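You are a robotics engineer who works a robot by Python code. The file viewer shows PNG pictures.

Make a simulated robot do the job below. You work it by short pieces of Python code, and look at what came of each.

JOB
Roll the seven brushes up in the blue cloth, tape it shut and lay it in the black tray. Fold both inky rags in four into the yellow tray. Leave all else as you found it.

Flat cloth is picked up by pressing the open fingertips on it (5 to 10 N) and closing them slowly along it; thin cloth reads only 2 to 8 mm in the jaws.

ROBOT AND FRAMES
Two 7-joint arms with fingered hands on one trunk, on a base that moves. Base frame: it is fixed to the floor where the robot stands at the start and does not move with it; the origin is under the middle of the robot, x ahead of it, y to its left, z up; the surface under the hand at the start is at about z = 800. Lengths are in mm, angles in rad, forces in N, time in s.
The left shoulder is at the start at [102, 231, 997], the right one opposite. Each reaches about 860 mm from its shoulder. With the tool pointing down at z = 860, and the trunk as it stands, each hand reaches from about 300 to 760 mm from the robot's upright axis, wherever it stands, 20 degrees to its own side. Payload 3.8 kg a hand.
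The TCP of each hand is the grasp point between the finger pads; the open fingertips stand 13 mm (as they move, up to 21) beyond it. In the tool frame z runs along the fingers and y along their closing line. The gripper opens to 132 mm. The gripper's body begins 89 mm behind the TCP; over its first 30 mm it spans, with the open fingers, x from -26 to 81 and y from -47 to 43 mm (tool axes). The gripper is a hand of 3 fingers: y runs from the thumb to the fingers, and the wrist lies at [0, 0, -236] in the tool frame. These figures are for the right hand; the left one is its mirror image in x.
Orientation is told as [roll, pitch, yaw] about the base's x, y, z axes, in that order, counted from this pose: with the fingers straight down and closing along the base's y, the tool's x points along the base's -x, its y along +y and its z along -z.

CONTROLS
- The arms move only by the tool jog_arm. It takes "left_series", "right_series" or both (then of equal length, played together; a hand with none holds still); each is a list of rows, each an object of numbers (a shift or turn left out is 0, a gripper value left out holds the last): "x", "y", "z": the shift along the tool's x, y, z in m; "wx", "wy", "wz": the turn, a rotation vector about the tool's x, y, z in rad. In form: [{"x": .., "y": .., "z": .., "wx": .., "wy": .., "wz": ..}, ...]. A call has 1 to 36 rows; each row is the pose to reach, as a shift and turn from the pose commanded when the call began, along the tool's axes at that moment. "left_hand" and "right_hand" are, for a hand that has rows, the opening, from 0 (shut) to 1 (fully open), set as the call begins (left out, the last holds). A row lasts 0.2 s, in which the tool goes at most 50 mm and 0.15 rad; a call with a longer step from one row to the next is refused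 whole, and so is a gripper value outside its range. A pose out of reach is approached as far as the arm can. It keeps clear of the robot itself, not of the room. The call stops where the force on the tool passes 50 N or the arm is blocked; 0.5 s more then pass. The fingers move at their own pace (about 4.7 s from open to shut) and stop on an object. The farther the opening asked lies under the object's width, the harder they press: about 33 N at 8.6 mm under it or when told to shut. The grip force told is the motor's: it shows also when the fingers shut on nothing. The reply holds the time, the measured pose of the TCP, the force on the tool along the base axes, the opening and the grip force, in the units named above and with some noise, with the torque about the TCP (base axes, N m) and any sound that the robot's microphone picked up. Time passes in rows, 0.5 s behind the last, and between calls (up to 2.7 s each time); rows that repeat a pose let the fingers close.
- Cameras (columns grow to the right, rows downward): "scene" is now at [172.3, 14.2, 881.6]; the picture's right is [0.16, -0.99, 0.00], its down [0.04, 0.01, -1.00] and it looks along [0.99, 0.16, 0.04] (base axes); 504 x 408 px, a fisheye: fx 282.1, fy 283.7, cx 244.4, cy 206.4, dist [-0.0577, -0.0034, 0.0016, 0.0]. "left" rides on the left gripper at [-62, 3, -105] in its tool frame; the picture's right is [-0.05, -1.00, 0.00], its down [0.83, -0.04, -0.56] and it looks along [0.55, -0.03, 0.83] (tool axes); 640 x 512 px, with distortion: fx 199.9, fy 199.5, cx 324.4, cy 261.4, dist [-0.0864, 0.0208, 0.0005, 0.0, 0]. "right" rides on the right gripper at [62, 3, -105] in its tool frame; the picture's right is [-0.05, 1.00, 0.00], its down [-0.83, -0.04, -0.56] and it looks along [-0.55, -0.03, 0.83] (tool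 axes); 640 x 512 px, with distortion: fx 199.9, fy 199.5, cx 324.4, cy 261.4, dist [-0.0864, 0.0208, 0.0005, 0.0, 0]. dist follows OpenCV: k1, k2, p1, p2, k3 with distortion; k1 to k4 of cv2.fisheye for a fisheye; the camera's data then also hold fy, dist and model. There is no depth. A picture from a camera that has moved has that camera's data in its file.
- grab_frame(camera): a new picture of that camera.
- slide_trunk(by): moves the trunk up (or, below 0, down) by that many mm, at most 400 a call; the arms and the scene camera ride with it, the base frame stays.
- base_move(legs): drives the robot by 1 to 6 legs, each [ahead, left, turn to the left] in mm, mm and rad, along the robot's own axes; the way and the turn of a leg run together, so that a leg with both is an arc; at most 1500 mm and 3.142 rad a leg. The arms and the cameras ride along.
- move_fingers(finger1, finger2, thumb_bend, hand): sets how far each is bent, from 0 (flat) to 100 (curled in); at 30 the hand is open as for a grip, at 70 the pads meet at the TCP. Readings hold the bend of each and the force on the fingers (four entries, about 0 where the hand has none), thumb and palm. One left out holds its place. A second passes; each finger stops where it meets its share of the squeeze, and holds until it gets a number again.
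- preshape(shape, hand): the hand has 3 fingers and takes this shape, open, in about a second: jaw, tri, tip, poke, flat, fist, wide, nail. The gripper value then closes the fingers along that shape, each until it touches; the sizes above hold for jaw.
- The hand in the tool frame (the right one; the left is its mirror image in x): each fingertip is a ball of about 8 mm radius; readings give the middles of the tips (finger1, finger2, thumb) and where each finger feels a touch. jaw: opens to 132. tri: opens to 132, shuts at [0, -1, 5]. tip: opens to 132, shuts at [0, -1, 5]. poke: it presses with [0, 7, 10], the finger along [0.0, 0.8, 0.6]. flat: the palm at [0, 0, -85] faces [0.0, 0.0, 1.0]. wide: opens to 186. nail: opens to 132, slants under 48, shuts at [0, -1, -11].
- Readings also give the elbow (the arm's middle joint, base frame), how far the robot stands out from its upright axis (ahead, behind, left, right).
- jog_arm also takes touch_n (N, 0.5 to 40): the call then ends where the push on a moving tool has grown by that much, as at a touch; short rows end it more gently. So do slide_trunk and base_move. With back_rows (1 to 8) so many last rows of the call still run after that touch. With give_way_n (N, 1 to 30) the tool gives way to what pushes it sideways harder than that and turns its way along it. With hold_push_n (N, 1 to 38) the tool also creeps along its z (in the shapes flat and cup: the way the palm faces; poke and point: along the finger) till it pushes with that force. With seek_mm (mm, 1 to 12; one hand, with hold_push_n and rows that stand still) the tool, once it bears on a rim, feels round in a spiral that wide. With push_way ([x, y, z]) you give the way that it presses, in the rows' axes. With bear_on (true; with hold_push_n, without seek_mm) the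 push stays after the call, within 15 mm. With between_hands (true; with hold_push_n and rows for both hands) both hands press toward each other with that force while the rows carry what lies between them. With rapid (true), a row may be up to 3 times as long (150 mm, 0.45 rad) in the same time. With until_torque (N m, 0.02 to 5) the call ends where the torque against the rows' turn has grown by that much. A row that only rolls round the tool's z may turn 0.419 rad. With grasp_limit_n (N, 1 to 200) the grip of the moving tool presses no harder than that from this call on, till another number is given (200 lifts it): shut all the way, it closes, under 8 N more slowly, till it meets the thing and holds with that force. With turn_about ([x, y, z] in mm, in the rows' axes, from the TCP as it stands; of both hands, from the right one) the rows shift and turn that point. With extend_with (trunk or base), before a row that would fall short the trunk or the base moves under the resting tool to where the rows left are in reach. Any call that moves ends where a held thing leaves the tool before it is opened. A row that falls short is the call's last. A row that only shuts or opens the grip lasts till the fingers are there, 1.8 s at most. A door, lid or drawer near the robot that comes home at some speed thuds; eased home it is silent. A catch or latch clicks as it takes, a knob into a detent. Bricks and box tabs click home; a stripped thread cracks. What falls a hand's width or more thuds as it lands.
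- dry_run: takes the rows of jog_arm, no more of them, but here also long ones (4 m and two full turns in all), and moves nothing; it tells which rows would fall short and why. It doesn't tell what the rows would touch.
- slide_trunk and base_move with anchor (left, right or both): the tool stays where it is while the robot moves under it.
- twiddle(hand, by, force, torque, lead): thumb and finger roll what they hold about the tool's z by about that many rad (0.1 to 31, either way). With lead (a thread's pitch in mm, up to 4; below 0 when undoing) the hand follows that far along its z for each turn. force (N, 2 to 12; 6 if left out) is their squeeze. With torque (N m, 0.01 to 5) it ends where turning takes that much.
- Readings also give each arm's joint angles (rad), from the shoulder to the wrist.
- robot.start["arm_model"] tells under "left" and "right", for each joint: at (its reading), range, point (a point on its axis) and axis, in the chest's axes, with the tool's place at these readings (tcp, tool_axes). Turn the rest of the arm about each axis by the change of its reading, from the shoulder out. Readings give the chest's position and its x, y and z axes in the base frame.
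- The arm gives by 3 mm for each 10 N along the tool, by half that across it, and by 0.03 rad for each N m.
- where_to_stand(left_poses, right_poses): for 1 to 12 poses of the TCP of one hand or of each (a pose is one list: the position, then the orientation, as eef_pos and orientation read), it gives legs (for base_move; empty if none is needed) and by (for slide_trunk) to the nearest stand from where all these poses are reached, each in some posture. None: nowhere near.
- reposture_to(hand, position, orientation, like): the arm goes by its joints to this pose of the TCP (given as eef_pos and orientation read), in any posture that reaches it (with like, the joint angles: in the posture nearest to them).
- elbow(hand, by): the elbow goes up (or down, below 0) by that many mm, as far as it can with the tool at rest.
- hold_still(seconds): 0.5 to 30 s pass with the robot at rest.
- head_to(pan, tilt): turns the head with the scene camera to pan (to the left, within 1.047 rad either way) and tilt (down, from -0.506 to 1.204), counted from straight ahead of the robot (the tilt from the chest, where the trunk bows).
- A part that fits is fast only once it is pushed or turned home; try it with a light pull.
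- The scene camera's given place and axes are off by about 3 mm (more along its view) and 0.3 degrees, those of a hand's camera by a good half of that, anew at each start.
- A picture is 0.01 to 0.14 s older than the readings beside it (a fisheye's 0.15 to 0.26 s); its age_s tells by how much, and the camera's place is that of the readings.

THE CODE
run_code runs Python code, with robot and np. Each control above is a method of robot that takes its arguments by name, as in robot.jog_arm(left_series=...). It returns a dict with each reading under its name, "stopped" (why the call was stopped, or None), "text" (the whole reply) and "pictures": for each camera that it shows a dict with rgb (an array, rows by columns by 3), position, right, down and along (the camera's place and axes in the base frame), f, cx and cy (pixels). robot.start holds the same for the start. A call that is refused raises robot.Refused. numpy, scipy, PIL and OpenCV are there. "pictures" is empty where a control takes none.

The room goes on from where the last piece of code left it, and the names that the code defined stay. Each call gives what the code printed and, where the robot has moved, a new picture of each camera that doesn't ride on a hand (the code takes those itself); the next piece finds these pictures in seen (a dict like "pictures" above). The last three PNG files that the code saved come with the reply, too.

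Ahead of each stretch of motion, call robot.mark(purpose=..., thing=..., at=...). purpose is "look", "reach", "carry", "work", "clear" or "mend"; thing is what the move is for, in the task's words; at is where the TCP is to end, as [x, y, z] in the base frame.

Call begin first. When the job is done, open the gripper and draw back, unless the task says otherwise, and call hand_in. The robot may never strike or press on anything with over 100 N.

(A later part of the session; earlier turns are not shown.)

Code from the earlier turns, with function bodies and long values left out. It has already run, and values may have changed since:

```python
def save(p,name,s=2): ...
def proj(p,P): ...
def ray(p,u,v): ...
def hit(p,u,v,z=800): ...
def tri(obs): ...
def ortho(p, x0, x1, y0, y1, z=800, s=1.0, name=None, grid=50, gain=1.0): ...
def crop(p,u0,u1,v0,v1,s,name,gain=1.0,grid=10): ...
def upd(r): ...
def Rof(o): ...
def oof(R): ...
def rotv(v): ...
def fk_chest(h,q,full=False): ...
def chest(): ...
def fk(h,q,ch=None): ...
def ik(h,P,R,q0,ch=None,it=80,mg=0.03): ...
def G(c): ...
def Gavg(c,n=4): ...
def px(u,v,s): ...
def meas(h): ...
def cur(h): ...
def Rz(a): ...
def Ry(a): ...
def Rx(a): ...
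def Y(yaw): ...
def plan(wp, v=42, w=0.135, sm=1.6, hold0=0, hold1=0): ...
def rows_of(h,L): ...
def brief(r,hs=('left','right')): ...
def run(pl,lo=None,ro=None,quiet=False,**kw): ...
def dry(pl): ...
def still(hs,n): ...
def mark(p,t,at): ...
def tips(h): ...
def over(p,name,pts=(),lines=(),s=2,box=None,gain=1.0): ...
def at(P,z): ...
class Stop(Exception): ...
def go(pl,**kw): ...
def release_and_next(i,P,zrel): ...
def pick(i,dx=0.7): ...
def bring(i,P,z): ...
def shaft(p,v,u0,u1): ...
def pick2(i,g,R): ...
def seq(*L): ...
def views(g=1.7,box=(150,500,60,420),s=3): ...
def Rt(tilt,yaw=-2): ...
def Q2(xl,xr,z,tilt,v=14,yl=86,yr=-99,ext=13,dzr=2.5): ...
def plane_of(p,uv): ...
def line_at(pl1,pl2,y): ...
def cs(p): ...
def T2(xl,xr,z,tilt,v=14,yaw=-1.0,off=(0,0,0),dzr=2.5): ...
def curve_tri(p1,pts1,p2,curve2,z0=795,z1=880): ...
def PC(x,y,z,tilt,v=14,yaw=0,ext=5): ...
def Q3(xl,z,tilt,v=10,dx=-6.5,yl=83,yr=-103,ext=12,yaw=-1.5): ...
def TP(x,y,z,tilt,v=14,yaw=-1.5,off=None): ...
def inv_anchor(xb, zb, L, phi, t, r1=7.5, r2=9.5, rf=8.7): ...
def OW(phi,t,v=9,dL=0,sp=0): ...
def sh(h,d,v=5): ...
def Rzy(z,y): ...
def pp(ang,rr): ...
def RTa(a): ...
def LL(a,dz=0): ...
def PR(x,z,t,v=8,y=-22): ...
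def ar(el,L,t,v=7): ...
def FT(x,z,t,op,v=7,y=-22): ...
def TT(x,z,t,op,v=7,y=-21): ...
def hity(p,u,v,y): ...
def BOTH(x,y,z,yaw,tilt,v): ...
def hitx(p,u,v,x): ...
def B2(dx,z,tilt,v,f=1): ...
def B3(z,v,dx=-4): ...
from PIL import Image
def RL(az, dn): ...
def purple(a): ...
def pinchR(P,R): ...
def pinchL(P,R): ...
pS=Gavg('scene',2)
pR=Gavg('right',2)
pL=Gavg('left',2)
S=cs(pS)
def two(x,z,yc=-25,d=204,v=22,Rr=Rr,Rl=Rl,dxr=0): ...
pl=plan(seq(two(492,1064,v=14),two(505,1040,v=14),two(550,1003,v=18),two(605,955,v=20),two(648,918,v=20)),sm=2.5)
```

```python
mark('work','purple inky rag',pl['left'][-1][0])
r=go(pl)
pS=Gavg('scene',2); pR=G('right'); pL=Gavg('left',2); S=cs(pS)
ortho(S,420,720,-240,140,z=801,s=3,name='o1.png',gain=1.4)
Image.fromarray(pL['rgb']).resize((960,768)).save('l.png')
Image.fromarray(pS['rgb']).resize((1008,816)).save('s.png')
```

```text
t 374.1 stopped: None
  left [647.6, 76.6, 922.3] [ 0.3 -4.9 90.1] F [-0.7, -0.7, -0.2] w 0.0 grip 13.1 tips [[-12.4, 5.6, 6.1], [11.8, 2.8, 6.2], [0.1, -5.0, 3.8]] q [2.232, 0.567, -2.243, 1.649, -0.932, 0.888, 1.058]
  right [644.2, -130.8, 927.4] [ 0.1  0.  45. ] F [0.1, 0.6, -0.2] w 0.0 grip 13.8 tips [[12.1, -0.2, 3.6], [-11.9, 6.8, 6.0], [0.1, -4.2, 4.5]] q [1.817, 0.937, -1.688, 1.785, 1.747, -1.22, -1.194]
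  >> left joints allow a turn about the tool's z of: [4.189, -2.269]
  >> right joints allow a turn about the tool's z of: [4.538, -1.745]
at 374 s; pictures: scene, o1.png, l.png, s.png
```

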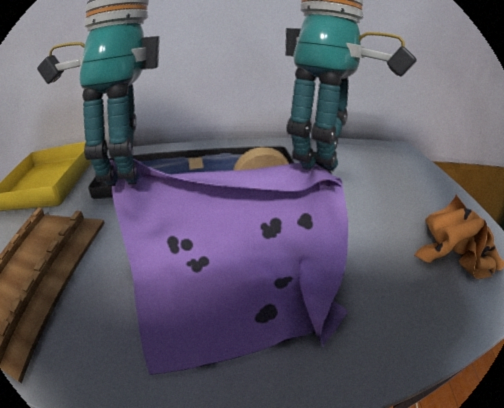

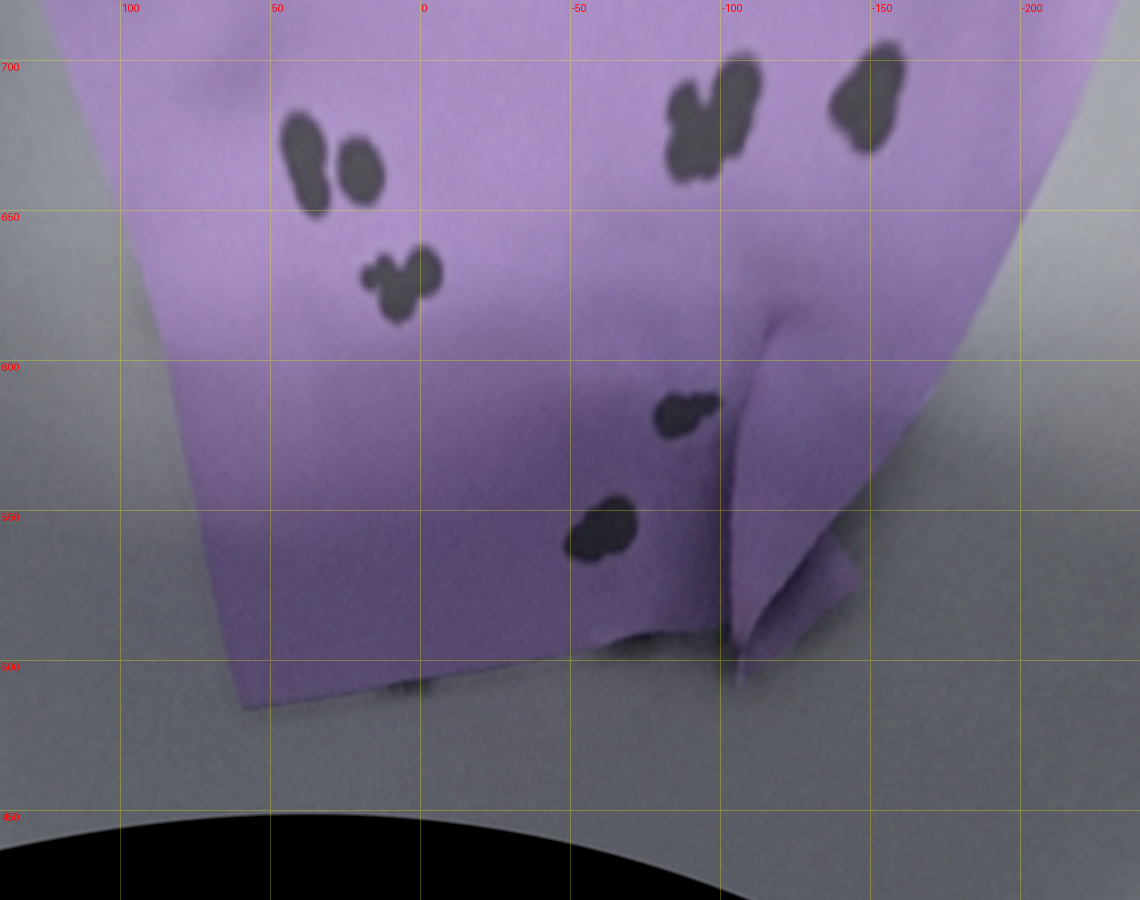

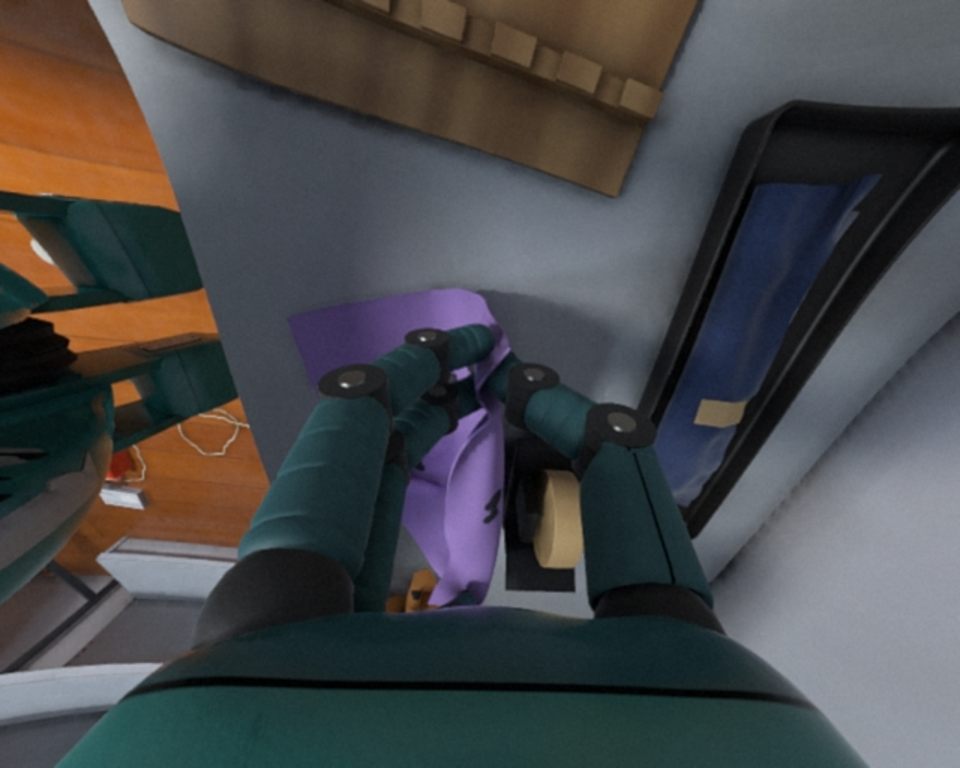

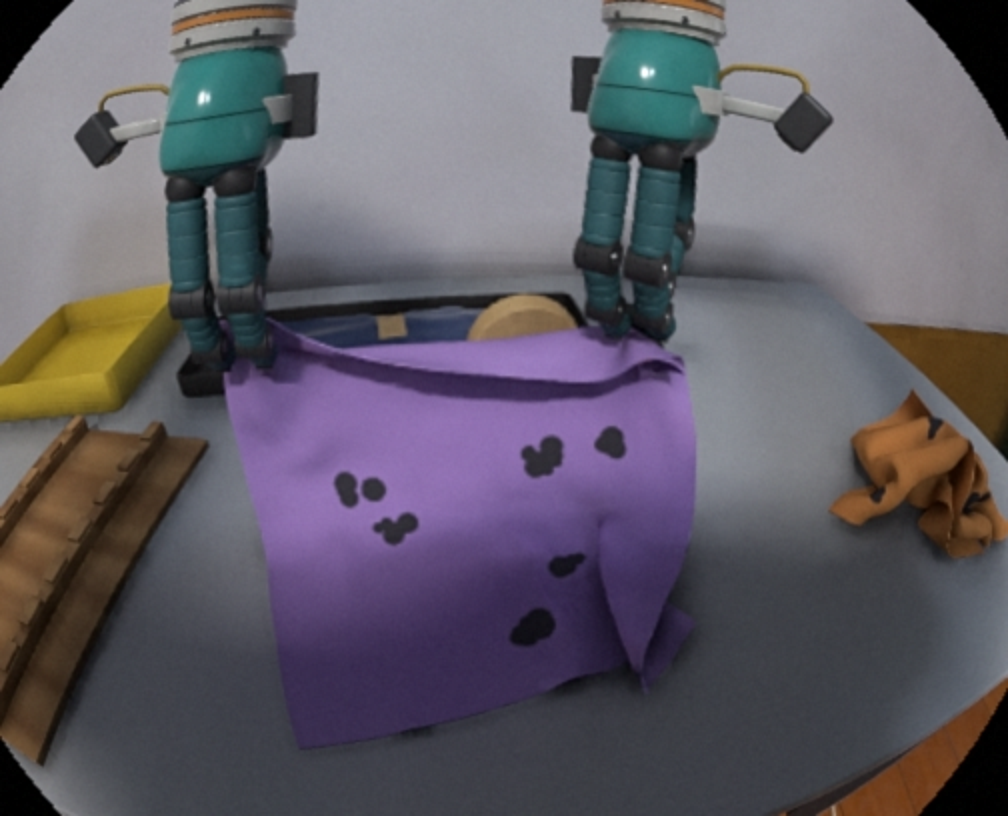

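```python
pS=Gavg('scene',5); pR=Gavg('right',4); S=cs(pS)
crop(pS,270,370,240,360,9,'c2.png',gain=1.7)
crop(pR,270,480,90,300,5,'c3.png',gain=1.6)
ortho(pR,450,680,-230,-30,z=804,s=4,name='o1.png',gain=1.6)
```

```text
at 374 s; pictures: c2.png, c3.png, o1.png
```

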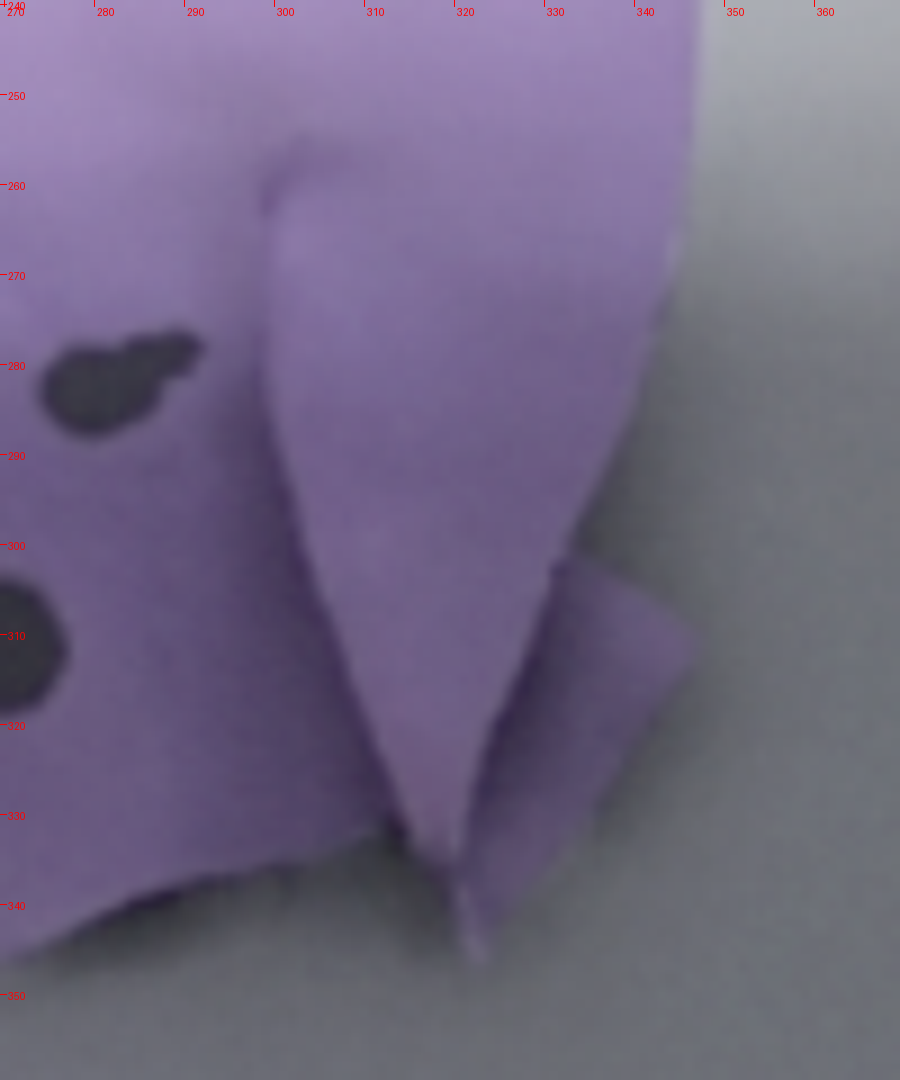

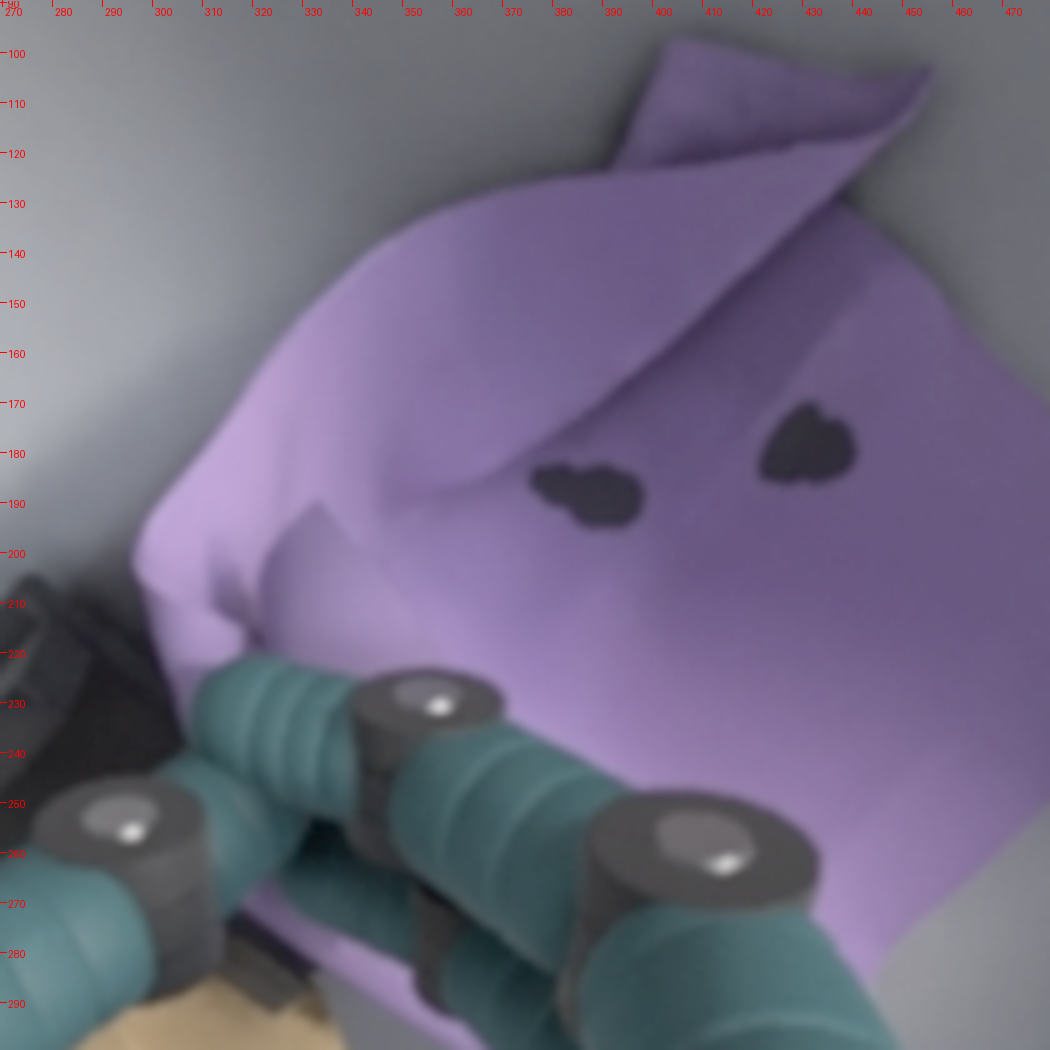

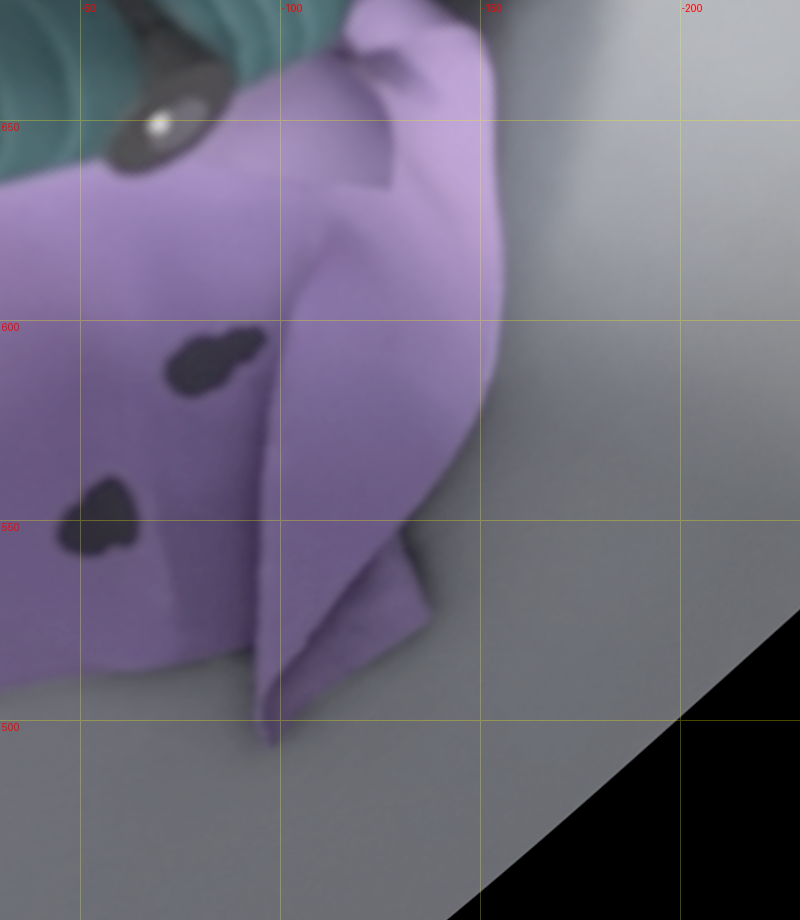

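```python
def two(x,z,yc=-25,d=204,v=22,Rr=Rr,Rl=Rl,dxr=0,dzr=0):
    return {'right':(np.array([x+dxr,yc-d/2,z+2+dzr])-Rr@np.array([-5,0,8.]),Rr,v),'left':(np.array([x,yc+d/2,z])-Rl@np.array([0,0,5.]),Rl,v)}
pl=plan(seq(two(590,985,yc=-40,v=26),two(515,1055,yc=-70,v=24,dzr=-4),two(495,1070,yc=-100,v=16,dzr=-8)),sm=4)
r=dry(pl)
mark('mend','purple inky rag',pl['left'][-1][0])
r=go(pl)
pS=G('scene'); S=cs(pS)
Image.fromarray(pS['rgb']).resize((1008,816)).save('s.png')
```

```text
dry 15 rows: every row is in reach
left fingertips at the last pose, as now bent (base frame): [[490.0, 14.0, 1070.0], [493.0, -10.0, 1067.0], [500.0, 2.0, 1070.0]]
right fingertips at the last pose, as now bent (base frame): [[484.0, -215.0, 1069.0], [495.0, -192.0, 1066.0], [494.0, -208.0, 1068.0]]
t 377.5 stopped: None
  left [495.1, 1.0, 1074.1] [ 0.2 -5.  89.9] F [-0.4, -0.4, -0.5] w 0.0 grip 12.6 tips [[-12.4, 5.6, 6.1], [11.8, 2.8, 6.2], [0.1, -5.0, 3.8]] q [2.66, 0.625, -2.005, 1.984, -0.7, 1.04, 1.339]
  right [491.1, -205.7, 1072.3] [ 0.1  0.  44.9] F [0.1, 0.3, 0.0] w 0.0 grip 14.0 tips [[12.1, -0.2, 3.6], [-11.9, 6.8, 6.0], [0.1, -4.2, 4.5]] q [2.098, 1.461, -1.545, 2.36, 2.026, -1.435, -1.08]
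  >> left joints allow a turn about the tool's z of: [4.887, -2.094]
  >> right joints allow a turn about the tool's z of: [4.189, -1.92]
at 378 s; pictures: scene, s.png
```

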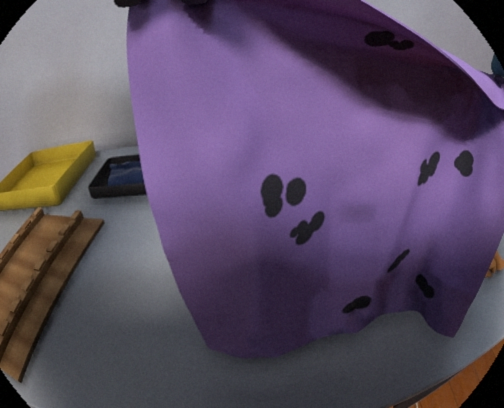

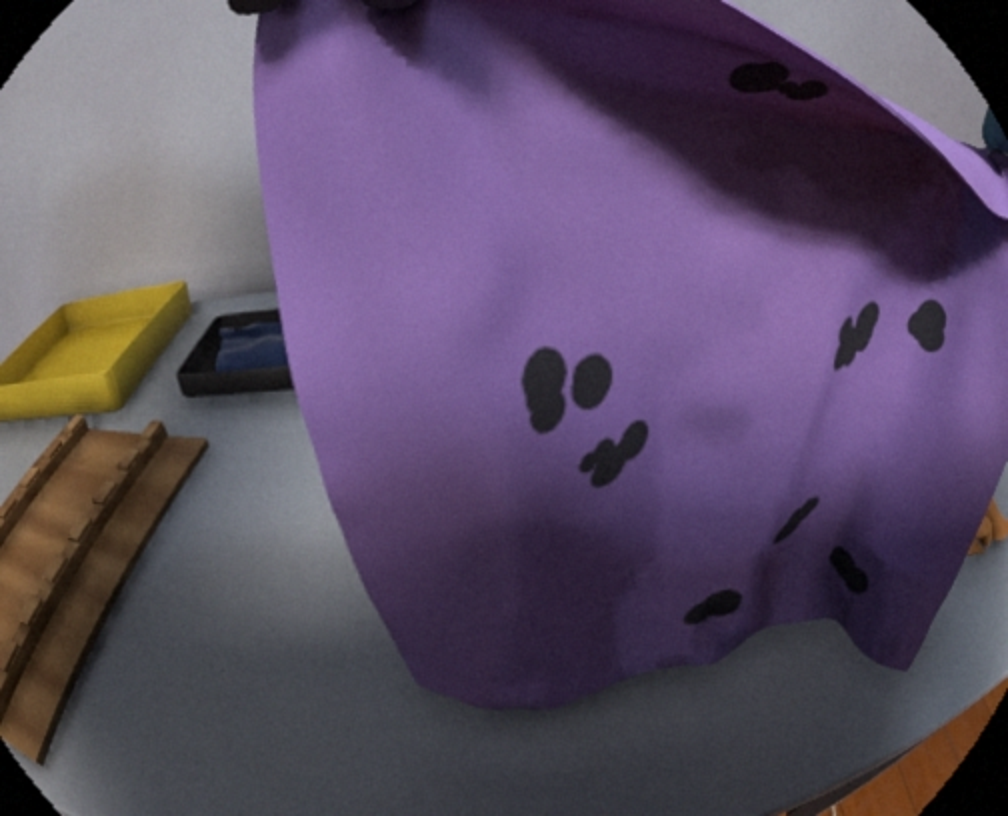

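```python
pl=plan(seq(two(497,1044,yc=-92,v=12,dzr=-10),two(504,1030,yc=-52,v=14,dzr=-12),two(526,1014,yc=-18,v=14,dzr=-10)),sm=2)
mark('work','purple inky rag',pl['left'][-1][0])
r=go(pl)
pS=Gavg('scene',2); S=cs(pS); pR=Gavg('right',2)
crop(pS,100,460,150,400,3,'c2.png',gain=1.6,grid=20)
crop(pR,270,420,110,260,6,'c3.png',gain=1.6)
```

```text
t 380.6 stopped: None
  left [525.6, 83.4, 1018.4] [ 0.2 -4.9 89.9] F [-0.5, -0.9, -0.3] w 0.0 grip 12.5 tips [[-12.4, 5.6, 6.1], [11.8, 2.8, 6.2], [0.1, -5.0, 3.8]] q [2.585, 0.754, -2.206, 2.122, -0.88, 0.892, 1.271]
  right [522.2, -123.7, 1014.4] [ 0.1  0.1 44.9] F [0.0, 0.3, -0.1] w 0.0 grip 14.1 tips [[12.1, -0.2, 3.6], [-11.9, 6.8, 6.0], [0.1, -4.2, 4.5]] q [2.014, 1.114, -1.59, 2.241, 1.871, -1.302, -0.883]
  >> left joints allow a turn about the tool's z of: [4.538, -2.094]
  >> right joints allow a turn about the tool's z of: [4.363, -2.094]
at 381 s; pictures: scene, c2.png, c3.png
```

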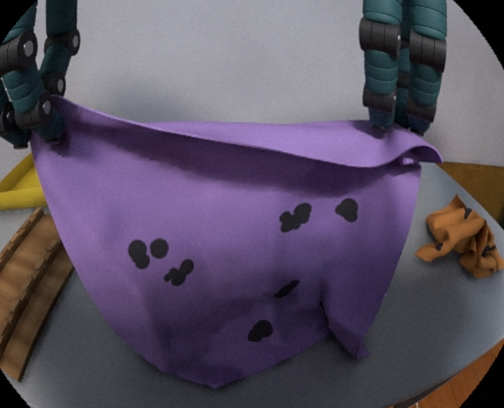

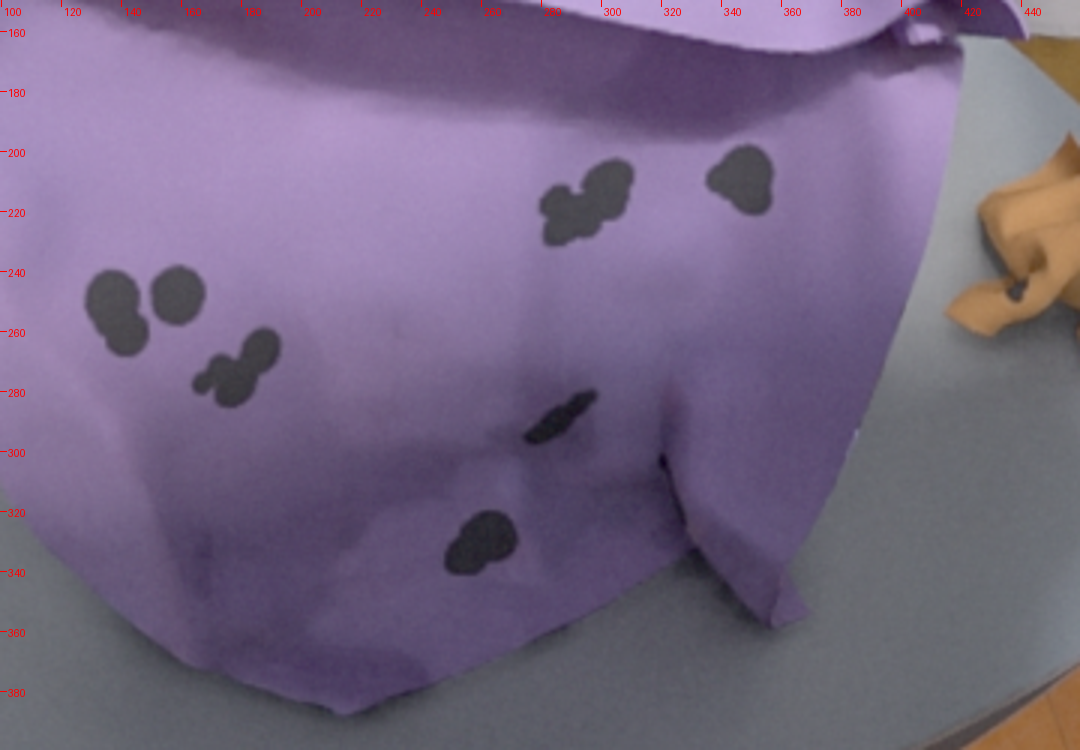

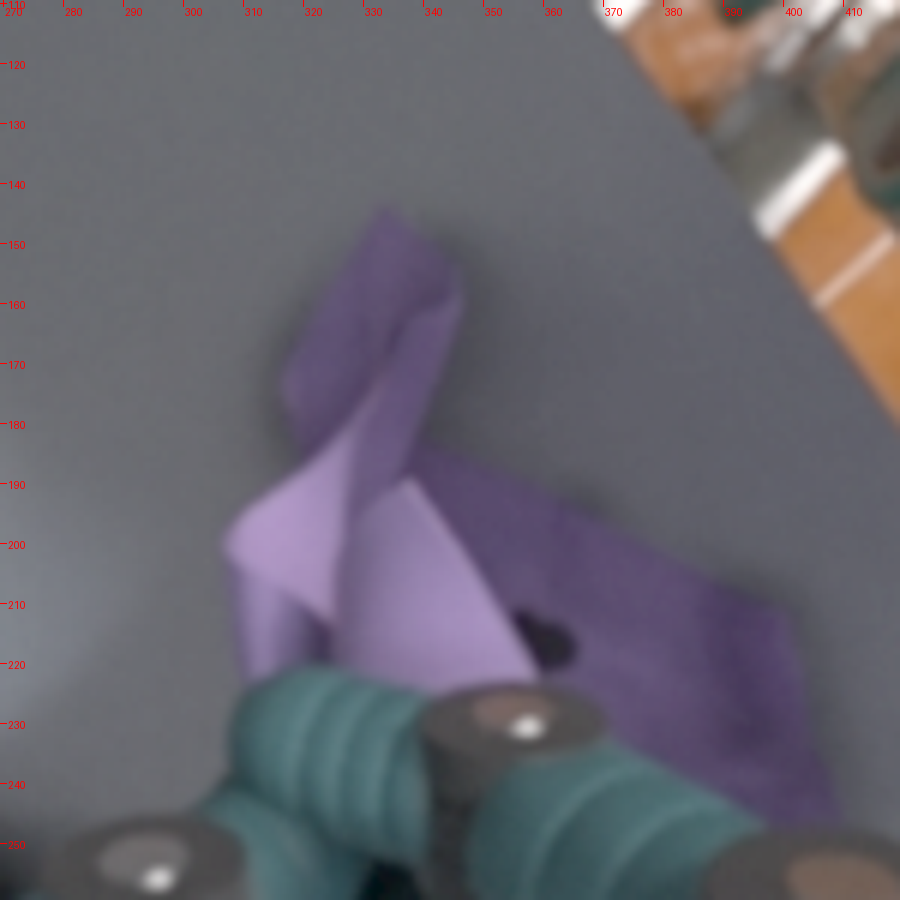

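```python
pL=Gavg('left',2)
ortho(S,420,620,-240,140,z=801,s=3,name='o1.png',gain=1.7)
ortho(pR,420,620,-240,0,z=804,s=4,name='o2.png',gain=1.7)
crop(pL,220,400,140,330,5,'c1.png',gain=1.6)
```

```text
at 381 s; pictures: o1.png, o2.png, c1.png
```

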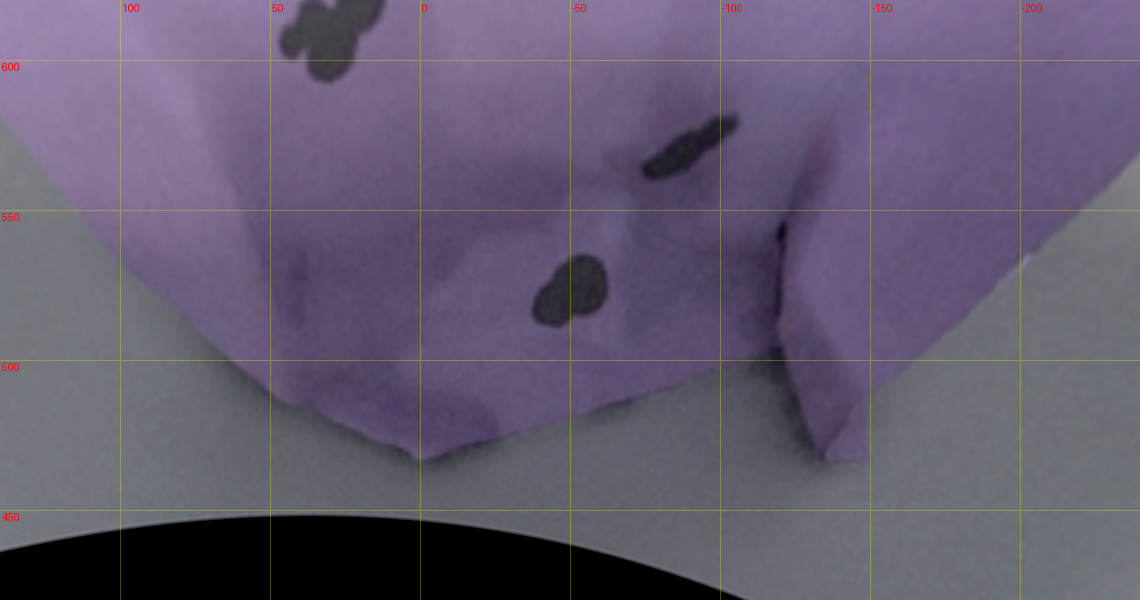

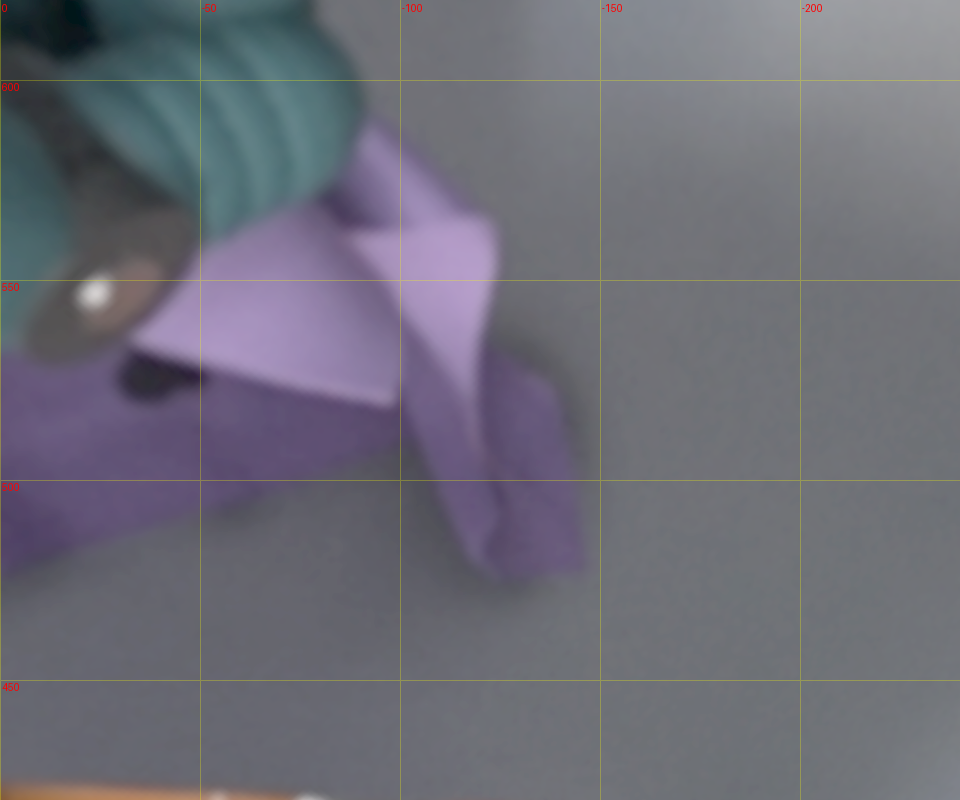

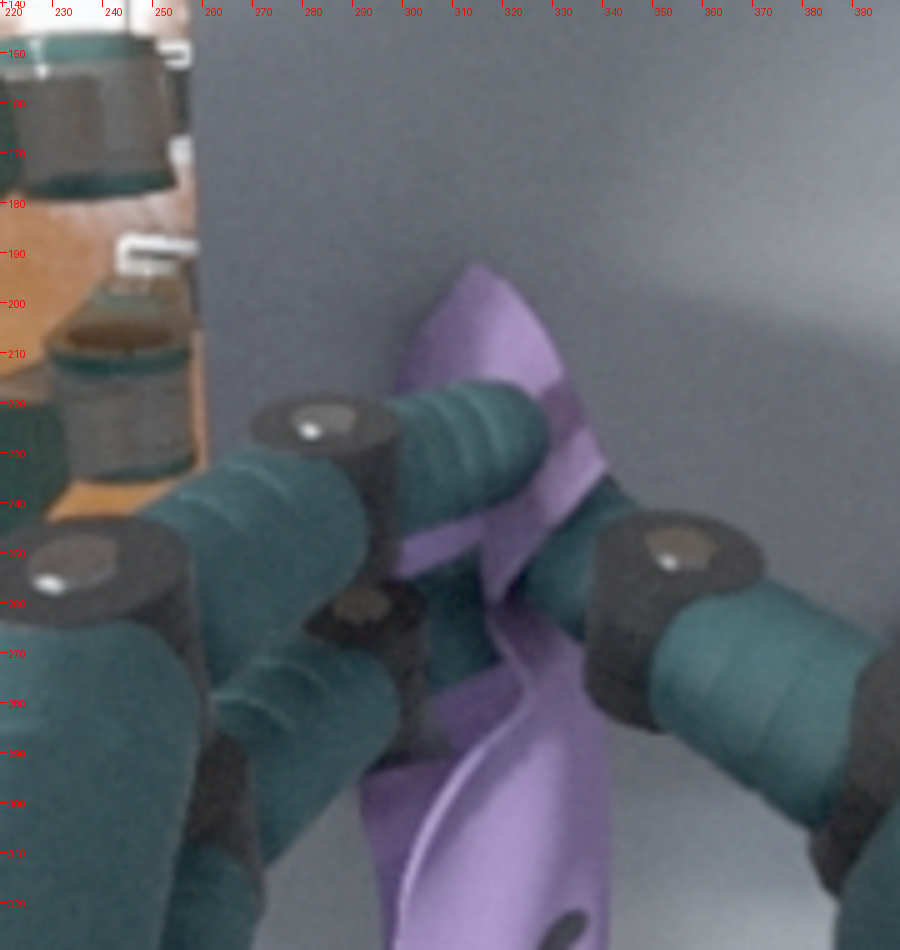

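```python
def two2(L,Rp,v=18,Rr=Rr,Rl=Rl):
    return {'right':(np.array(Rp,float)+[0,0,2]-Rr@np.array([-5,0,8.]),Rr,v),'left':(np.array(L,float)-Rl@np.array([0,0,5.]),Rl,v)}
W=[((545,78,1046),(533,-120,1003)),((585,78,1020),(562,-122,984)),((628,80,972),(606,-122,945)),((660,82,925),(642,-121,910))]
print([round(float(np.linalg.norm(np.subtract(*w)))) for w in W])
pl=plan(seq(*[two2(*w) for w in W]),sm=2)
mark('work','purple inky rag',pl['left'][-1][0])
r=go(pl)
pS=Gavg('scene',3); S=cs(pS); pR=Gavg('right',3)
ortho(S,420,720,-240,140,z=801,s=3,name='o1.png',gain=1.6)
ortho(pR,440,680,-240,0,z=804,s=4,name='o2.png',gain=1.7)
```

```text
[203, 205, 205, 204]
t 383.9 stopped: None
  left [660.2, 81.3, 929.5] [ 0.2 -4.8 90.1] F [-0.9, -1.1, -0.8] w 0.0 grip 13.0 tips [[-12.4, 5.6, 6.1], [11.8, 2.8, 6.2], [0.1, -5.0, 3.8]] q [2.218, 0.59, -2.22, 1.607, -0.935, 0.93, 1.025]
  right [638.0, -124.4, 920.6] [ 0.  0. 45.] F [0.1, 0.8, 0.2] w 0.0 grip 13.9 tips [[12.1, -0.2, 3.6], [-11.9, 6.8, 6.0], [0.1, -4.2, 4.5]] q [1.812, 0.923, -1.689, 1.805, 1.73, -1.21, -1.159]
  >> left joints allow a turn about the tool's z of: [4.189, -2.269]
  >> right joints allow a turn about the tool's z of: [4.538, -1.745]
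at 384 s; pictures: scene, o1.png, o2.png
```

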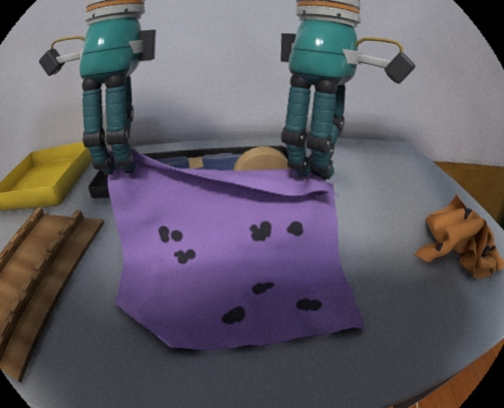

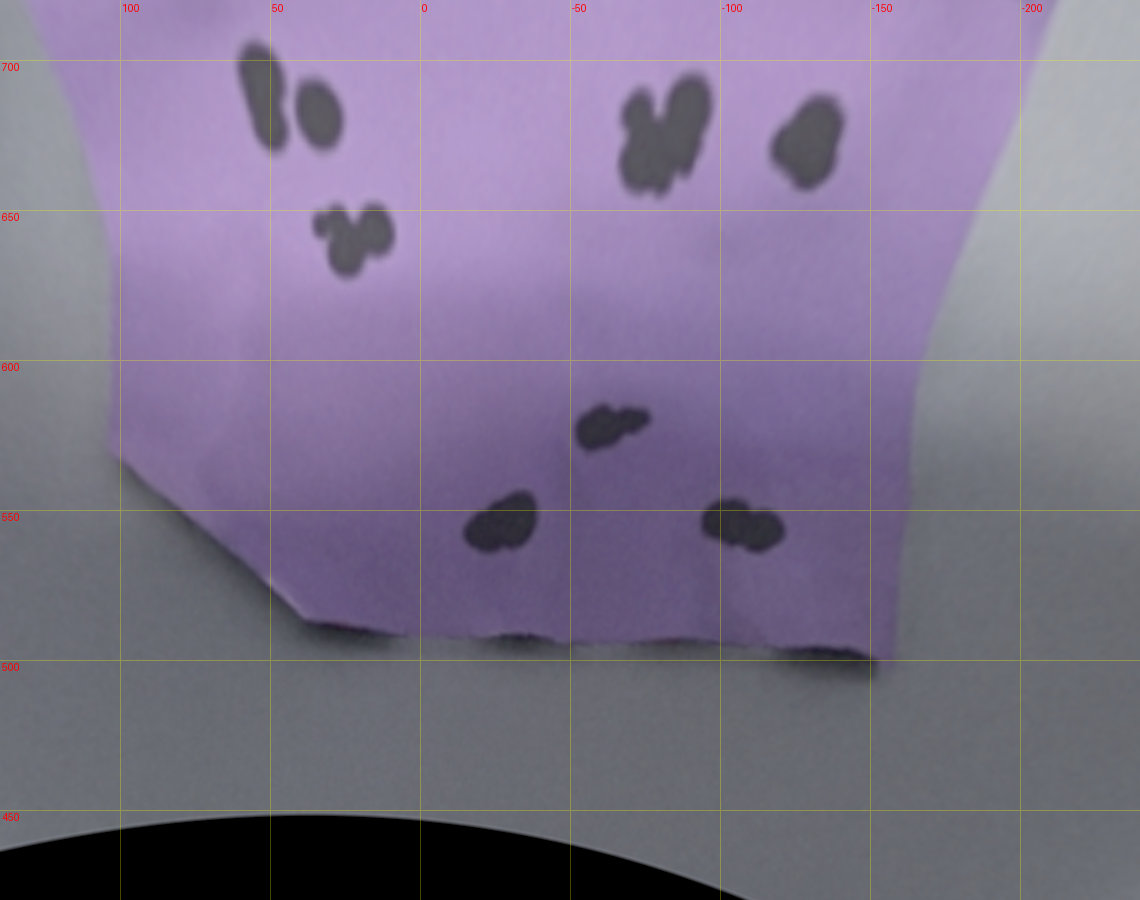

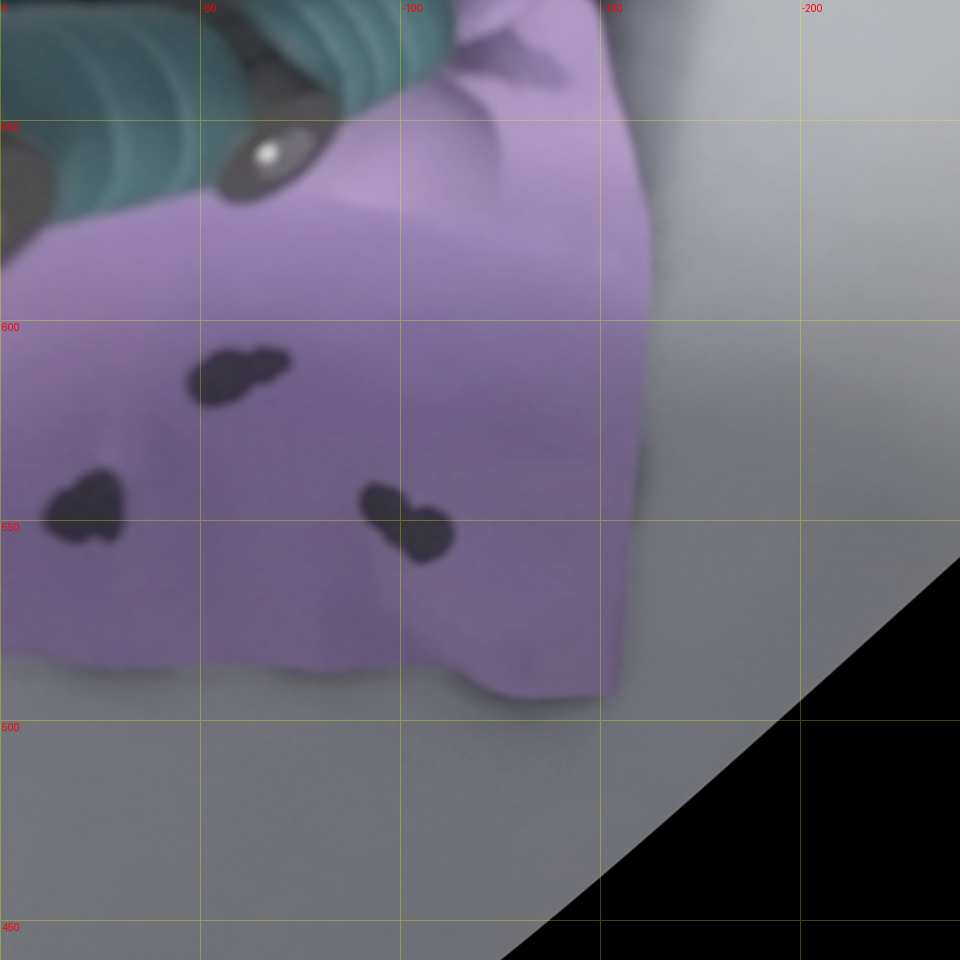

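```python
W=[((625,82,980),(604,-120,947)),((572,86,1030),(562,-112,988)),((515,92,1066),(532,-103,1008))]
print([round(float(np.linalg.norm(np.subtract(*w)))) for w in W])
pl=plan(seq(*[two2(*w,v=24) for w in W]),sm=3)
mark('mend','purple inky rag',pl['left'][-1][0])
r=go(pl)
pS=Gavg('scene',2); S=cs(pS); pL=Gavg('left',2)
crop(pS,20,460,100,400,3,'c2.png',gain=1.6,grid=20)
crop(pL,260,400,140,330,5,'c1.png',gain=1.6)
```

```text
[206, 203, 204]
t 386.9 stopped: None
  left [515.2, 91.1, 1070.7] [ 0.2 -4.9 89.8] F [-0.3, -0.5, -0.9] w 0.0 grip 12.8 tips [[-12.4, 5.6, 6.1], [11.8, 2.8, 6.2], [0.1, -5.0, 3.8]] q [2.646, 0.876, -2.119, 2.129, -0.829, 1.056, 1.246]
  right [528.5, -106.9, 1018.9] [ 0.   0.  44.9] F [-0.1, 0.6, 0.0] w 0.0 grip 13.6 tips [[12.1, -0.2, 3.6], [-11.9, 6.8, 6.0], [0.1, -4.2, 4.5]] q [2.049, 1.059, -1.602, 2.197, 1.894, -1.292, -0.874]
  >> left joints allow a turn about the tool's z of: [4.538, -2.094]
  >> right joints allow a turn about the tool's z of: [4.538, -2.094]
at 388 s; pictures: scene, c2.png, c1.png
```

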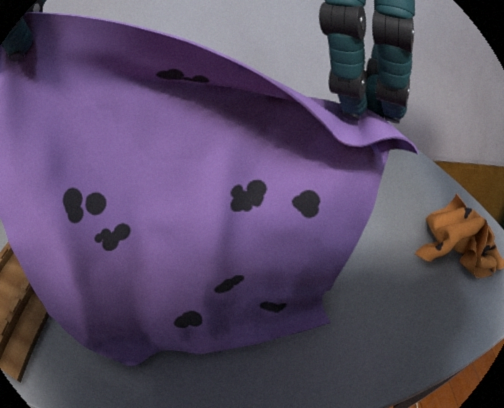

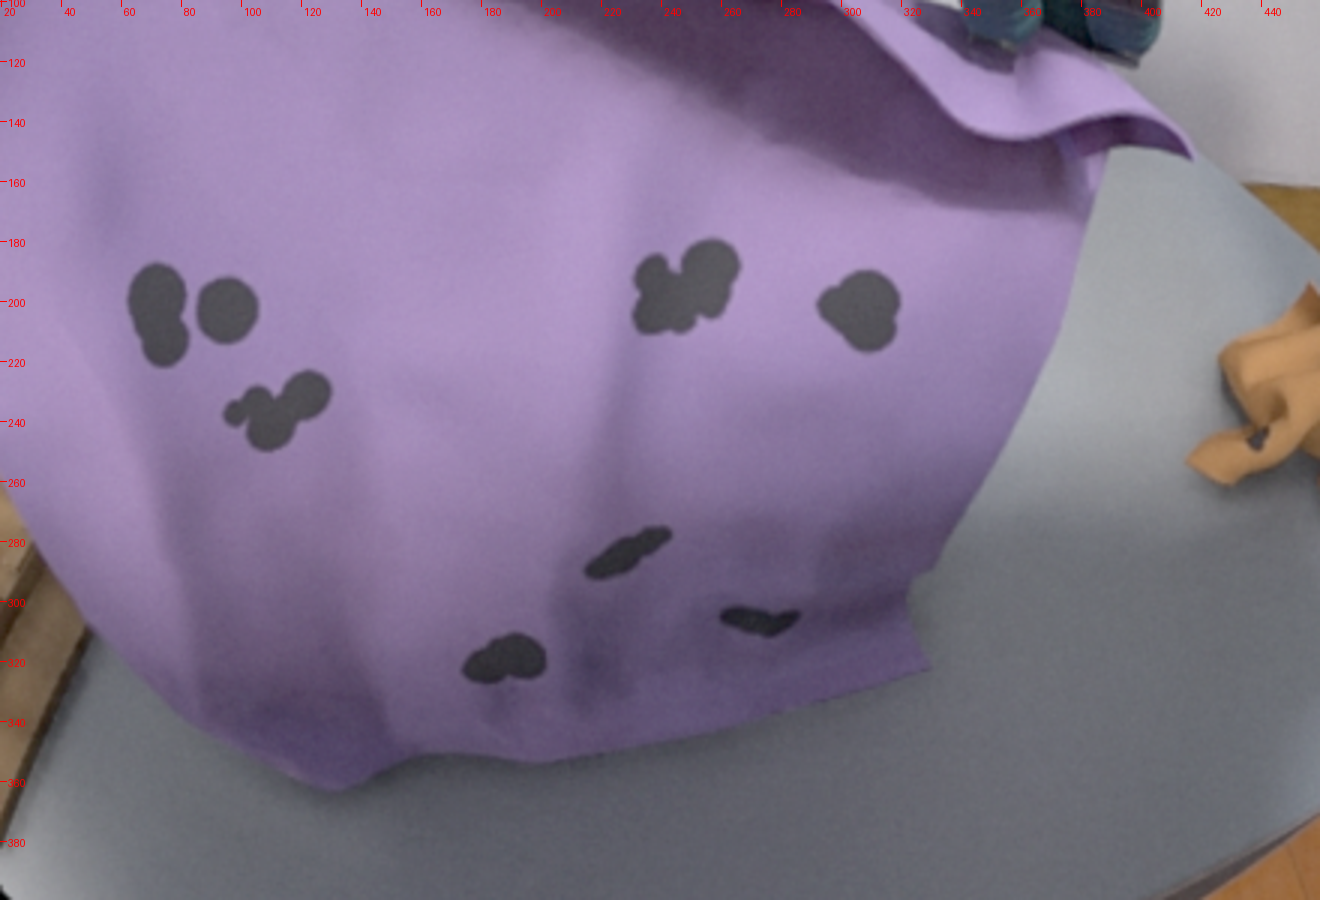

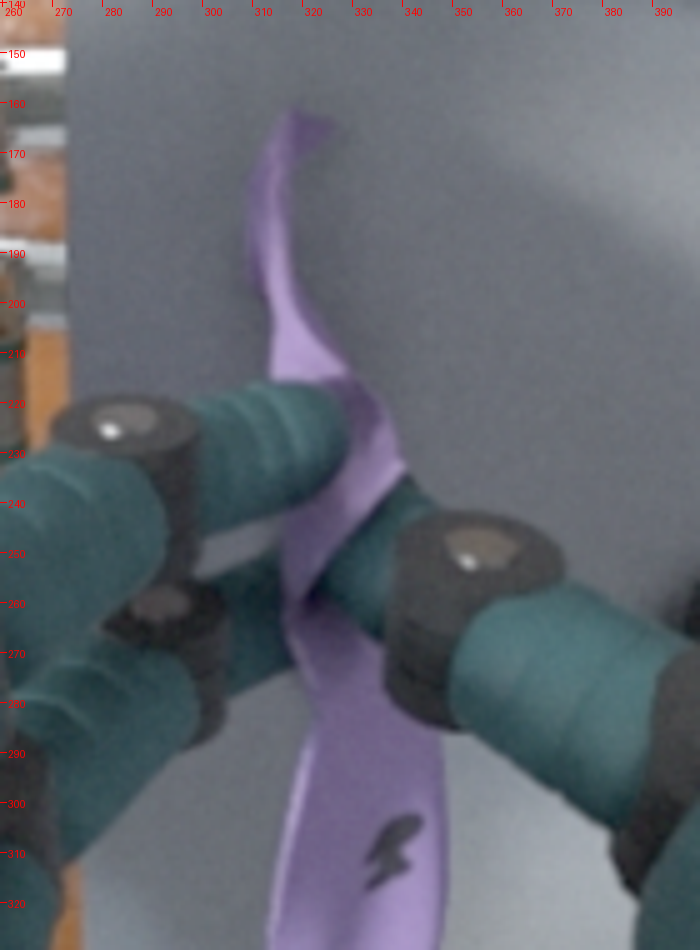

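```python
pS=Gavg('scene',3); S=cs(pS); pL=Gavg('left',3)
crop(pS,20,220,270,390,6,'c2.png',gain=1.8,grid=20)
crop(pL,290,350,145,225,12,'c1.png',gain=1.8)
for uv in [(50,312),(65,326),(85,341),(105,352),(128,363)]:
    best=min(((tri([(S,*uv),(pL,*q)]),q) for q in [(326,165),(319,161),(314,168),(311,176),(309.5,186),(311,196)]),key=lambda e:e[0][1][0]); print(uv,best)
for uv in [(160,350),(200,353),(260,343),(329,322)]: print(uv,hit(S,*uv,801).round())
```

```text
(50, 312) ((array([505.42443052, 134.57150452, 869.3232134 ]), array([0.1, 0.1])), (319, 161))
(65, 326) ((array([498.97304413, 123.46727079, 857.3752082 ]), array([1., 1.])), (314, 168))
(85, 341) ((array([494.25808152, 109.90573827, 840.81845125]), array([1.6, 1.6])), (311, 176))
(105, 352) ((array([490.85413671,  93.2381332 , 829.43274865]), array([0.9, 0.9])), (309.5, 186))
(128, 363) ((array([490.84194658,  75.19435742, 811.88025692]), array([1.7, 1.7])), (311, 196))
(160, 350) [510.  48. 801.]
(200, 353) [504.   9. 801.]
(260, 343) [508. -48. 801.]
(329, 322) [ 517. -121.  801.]
at 388 s; pictures: c2.png, c1.png
```

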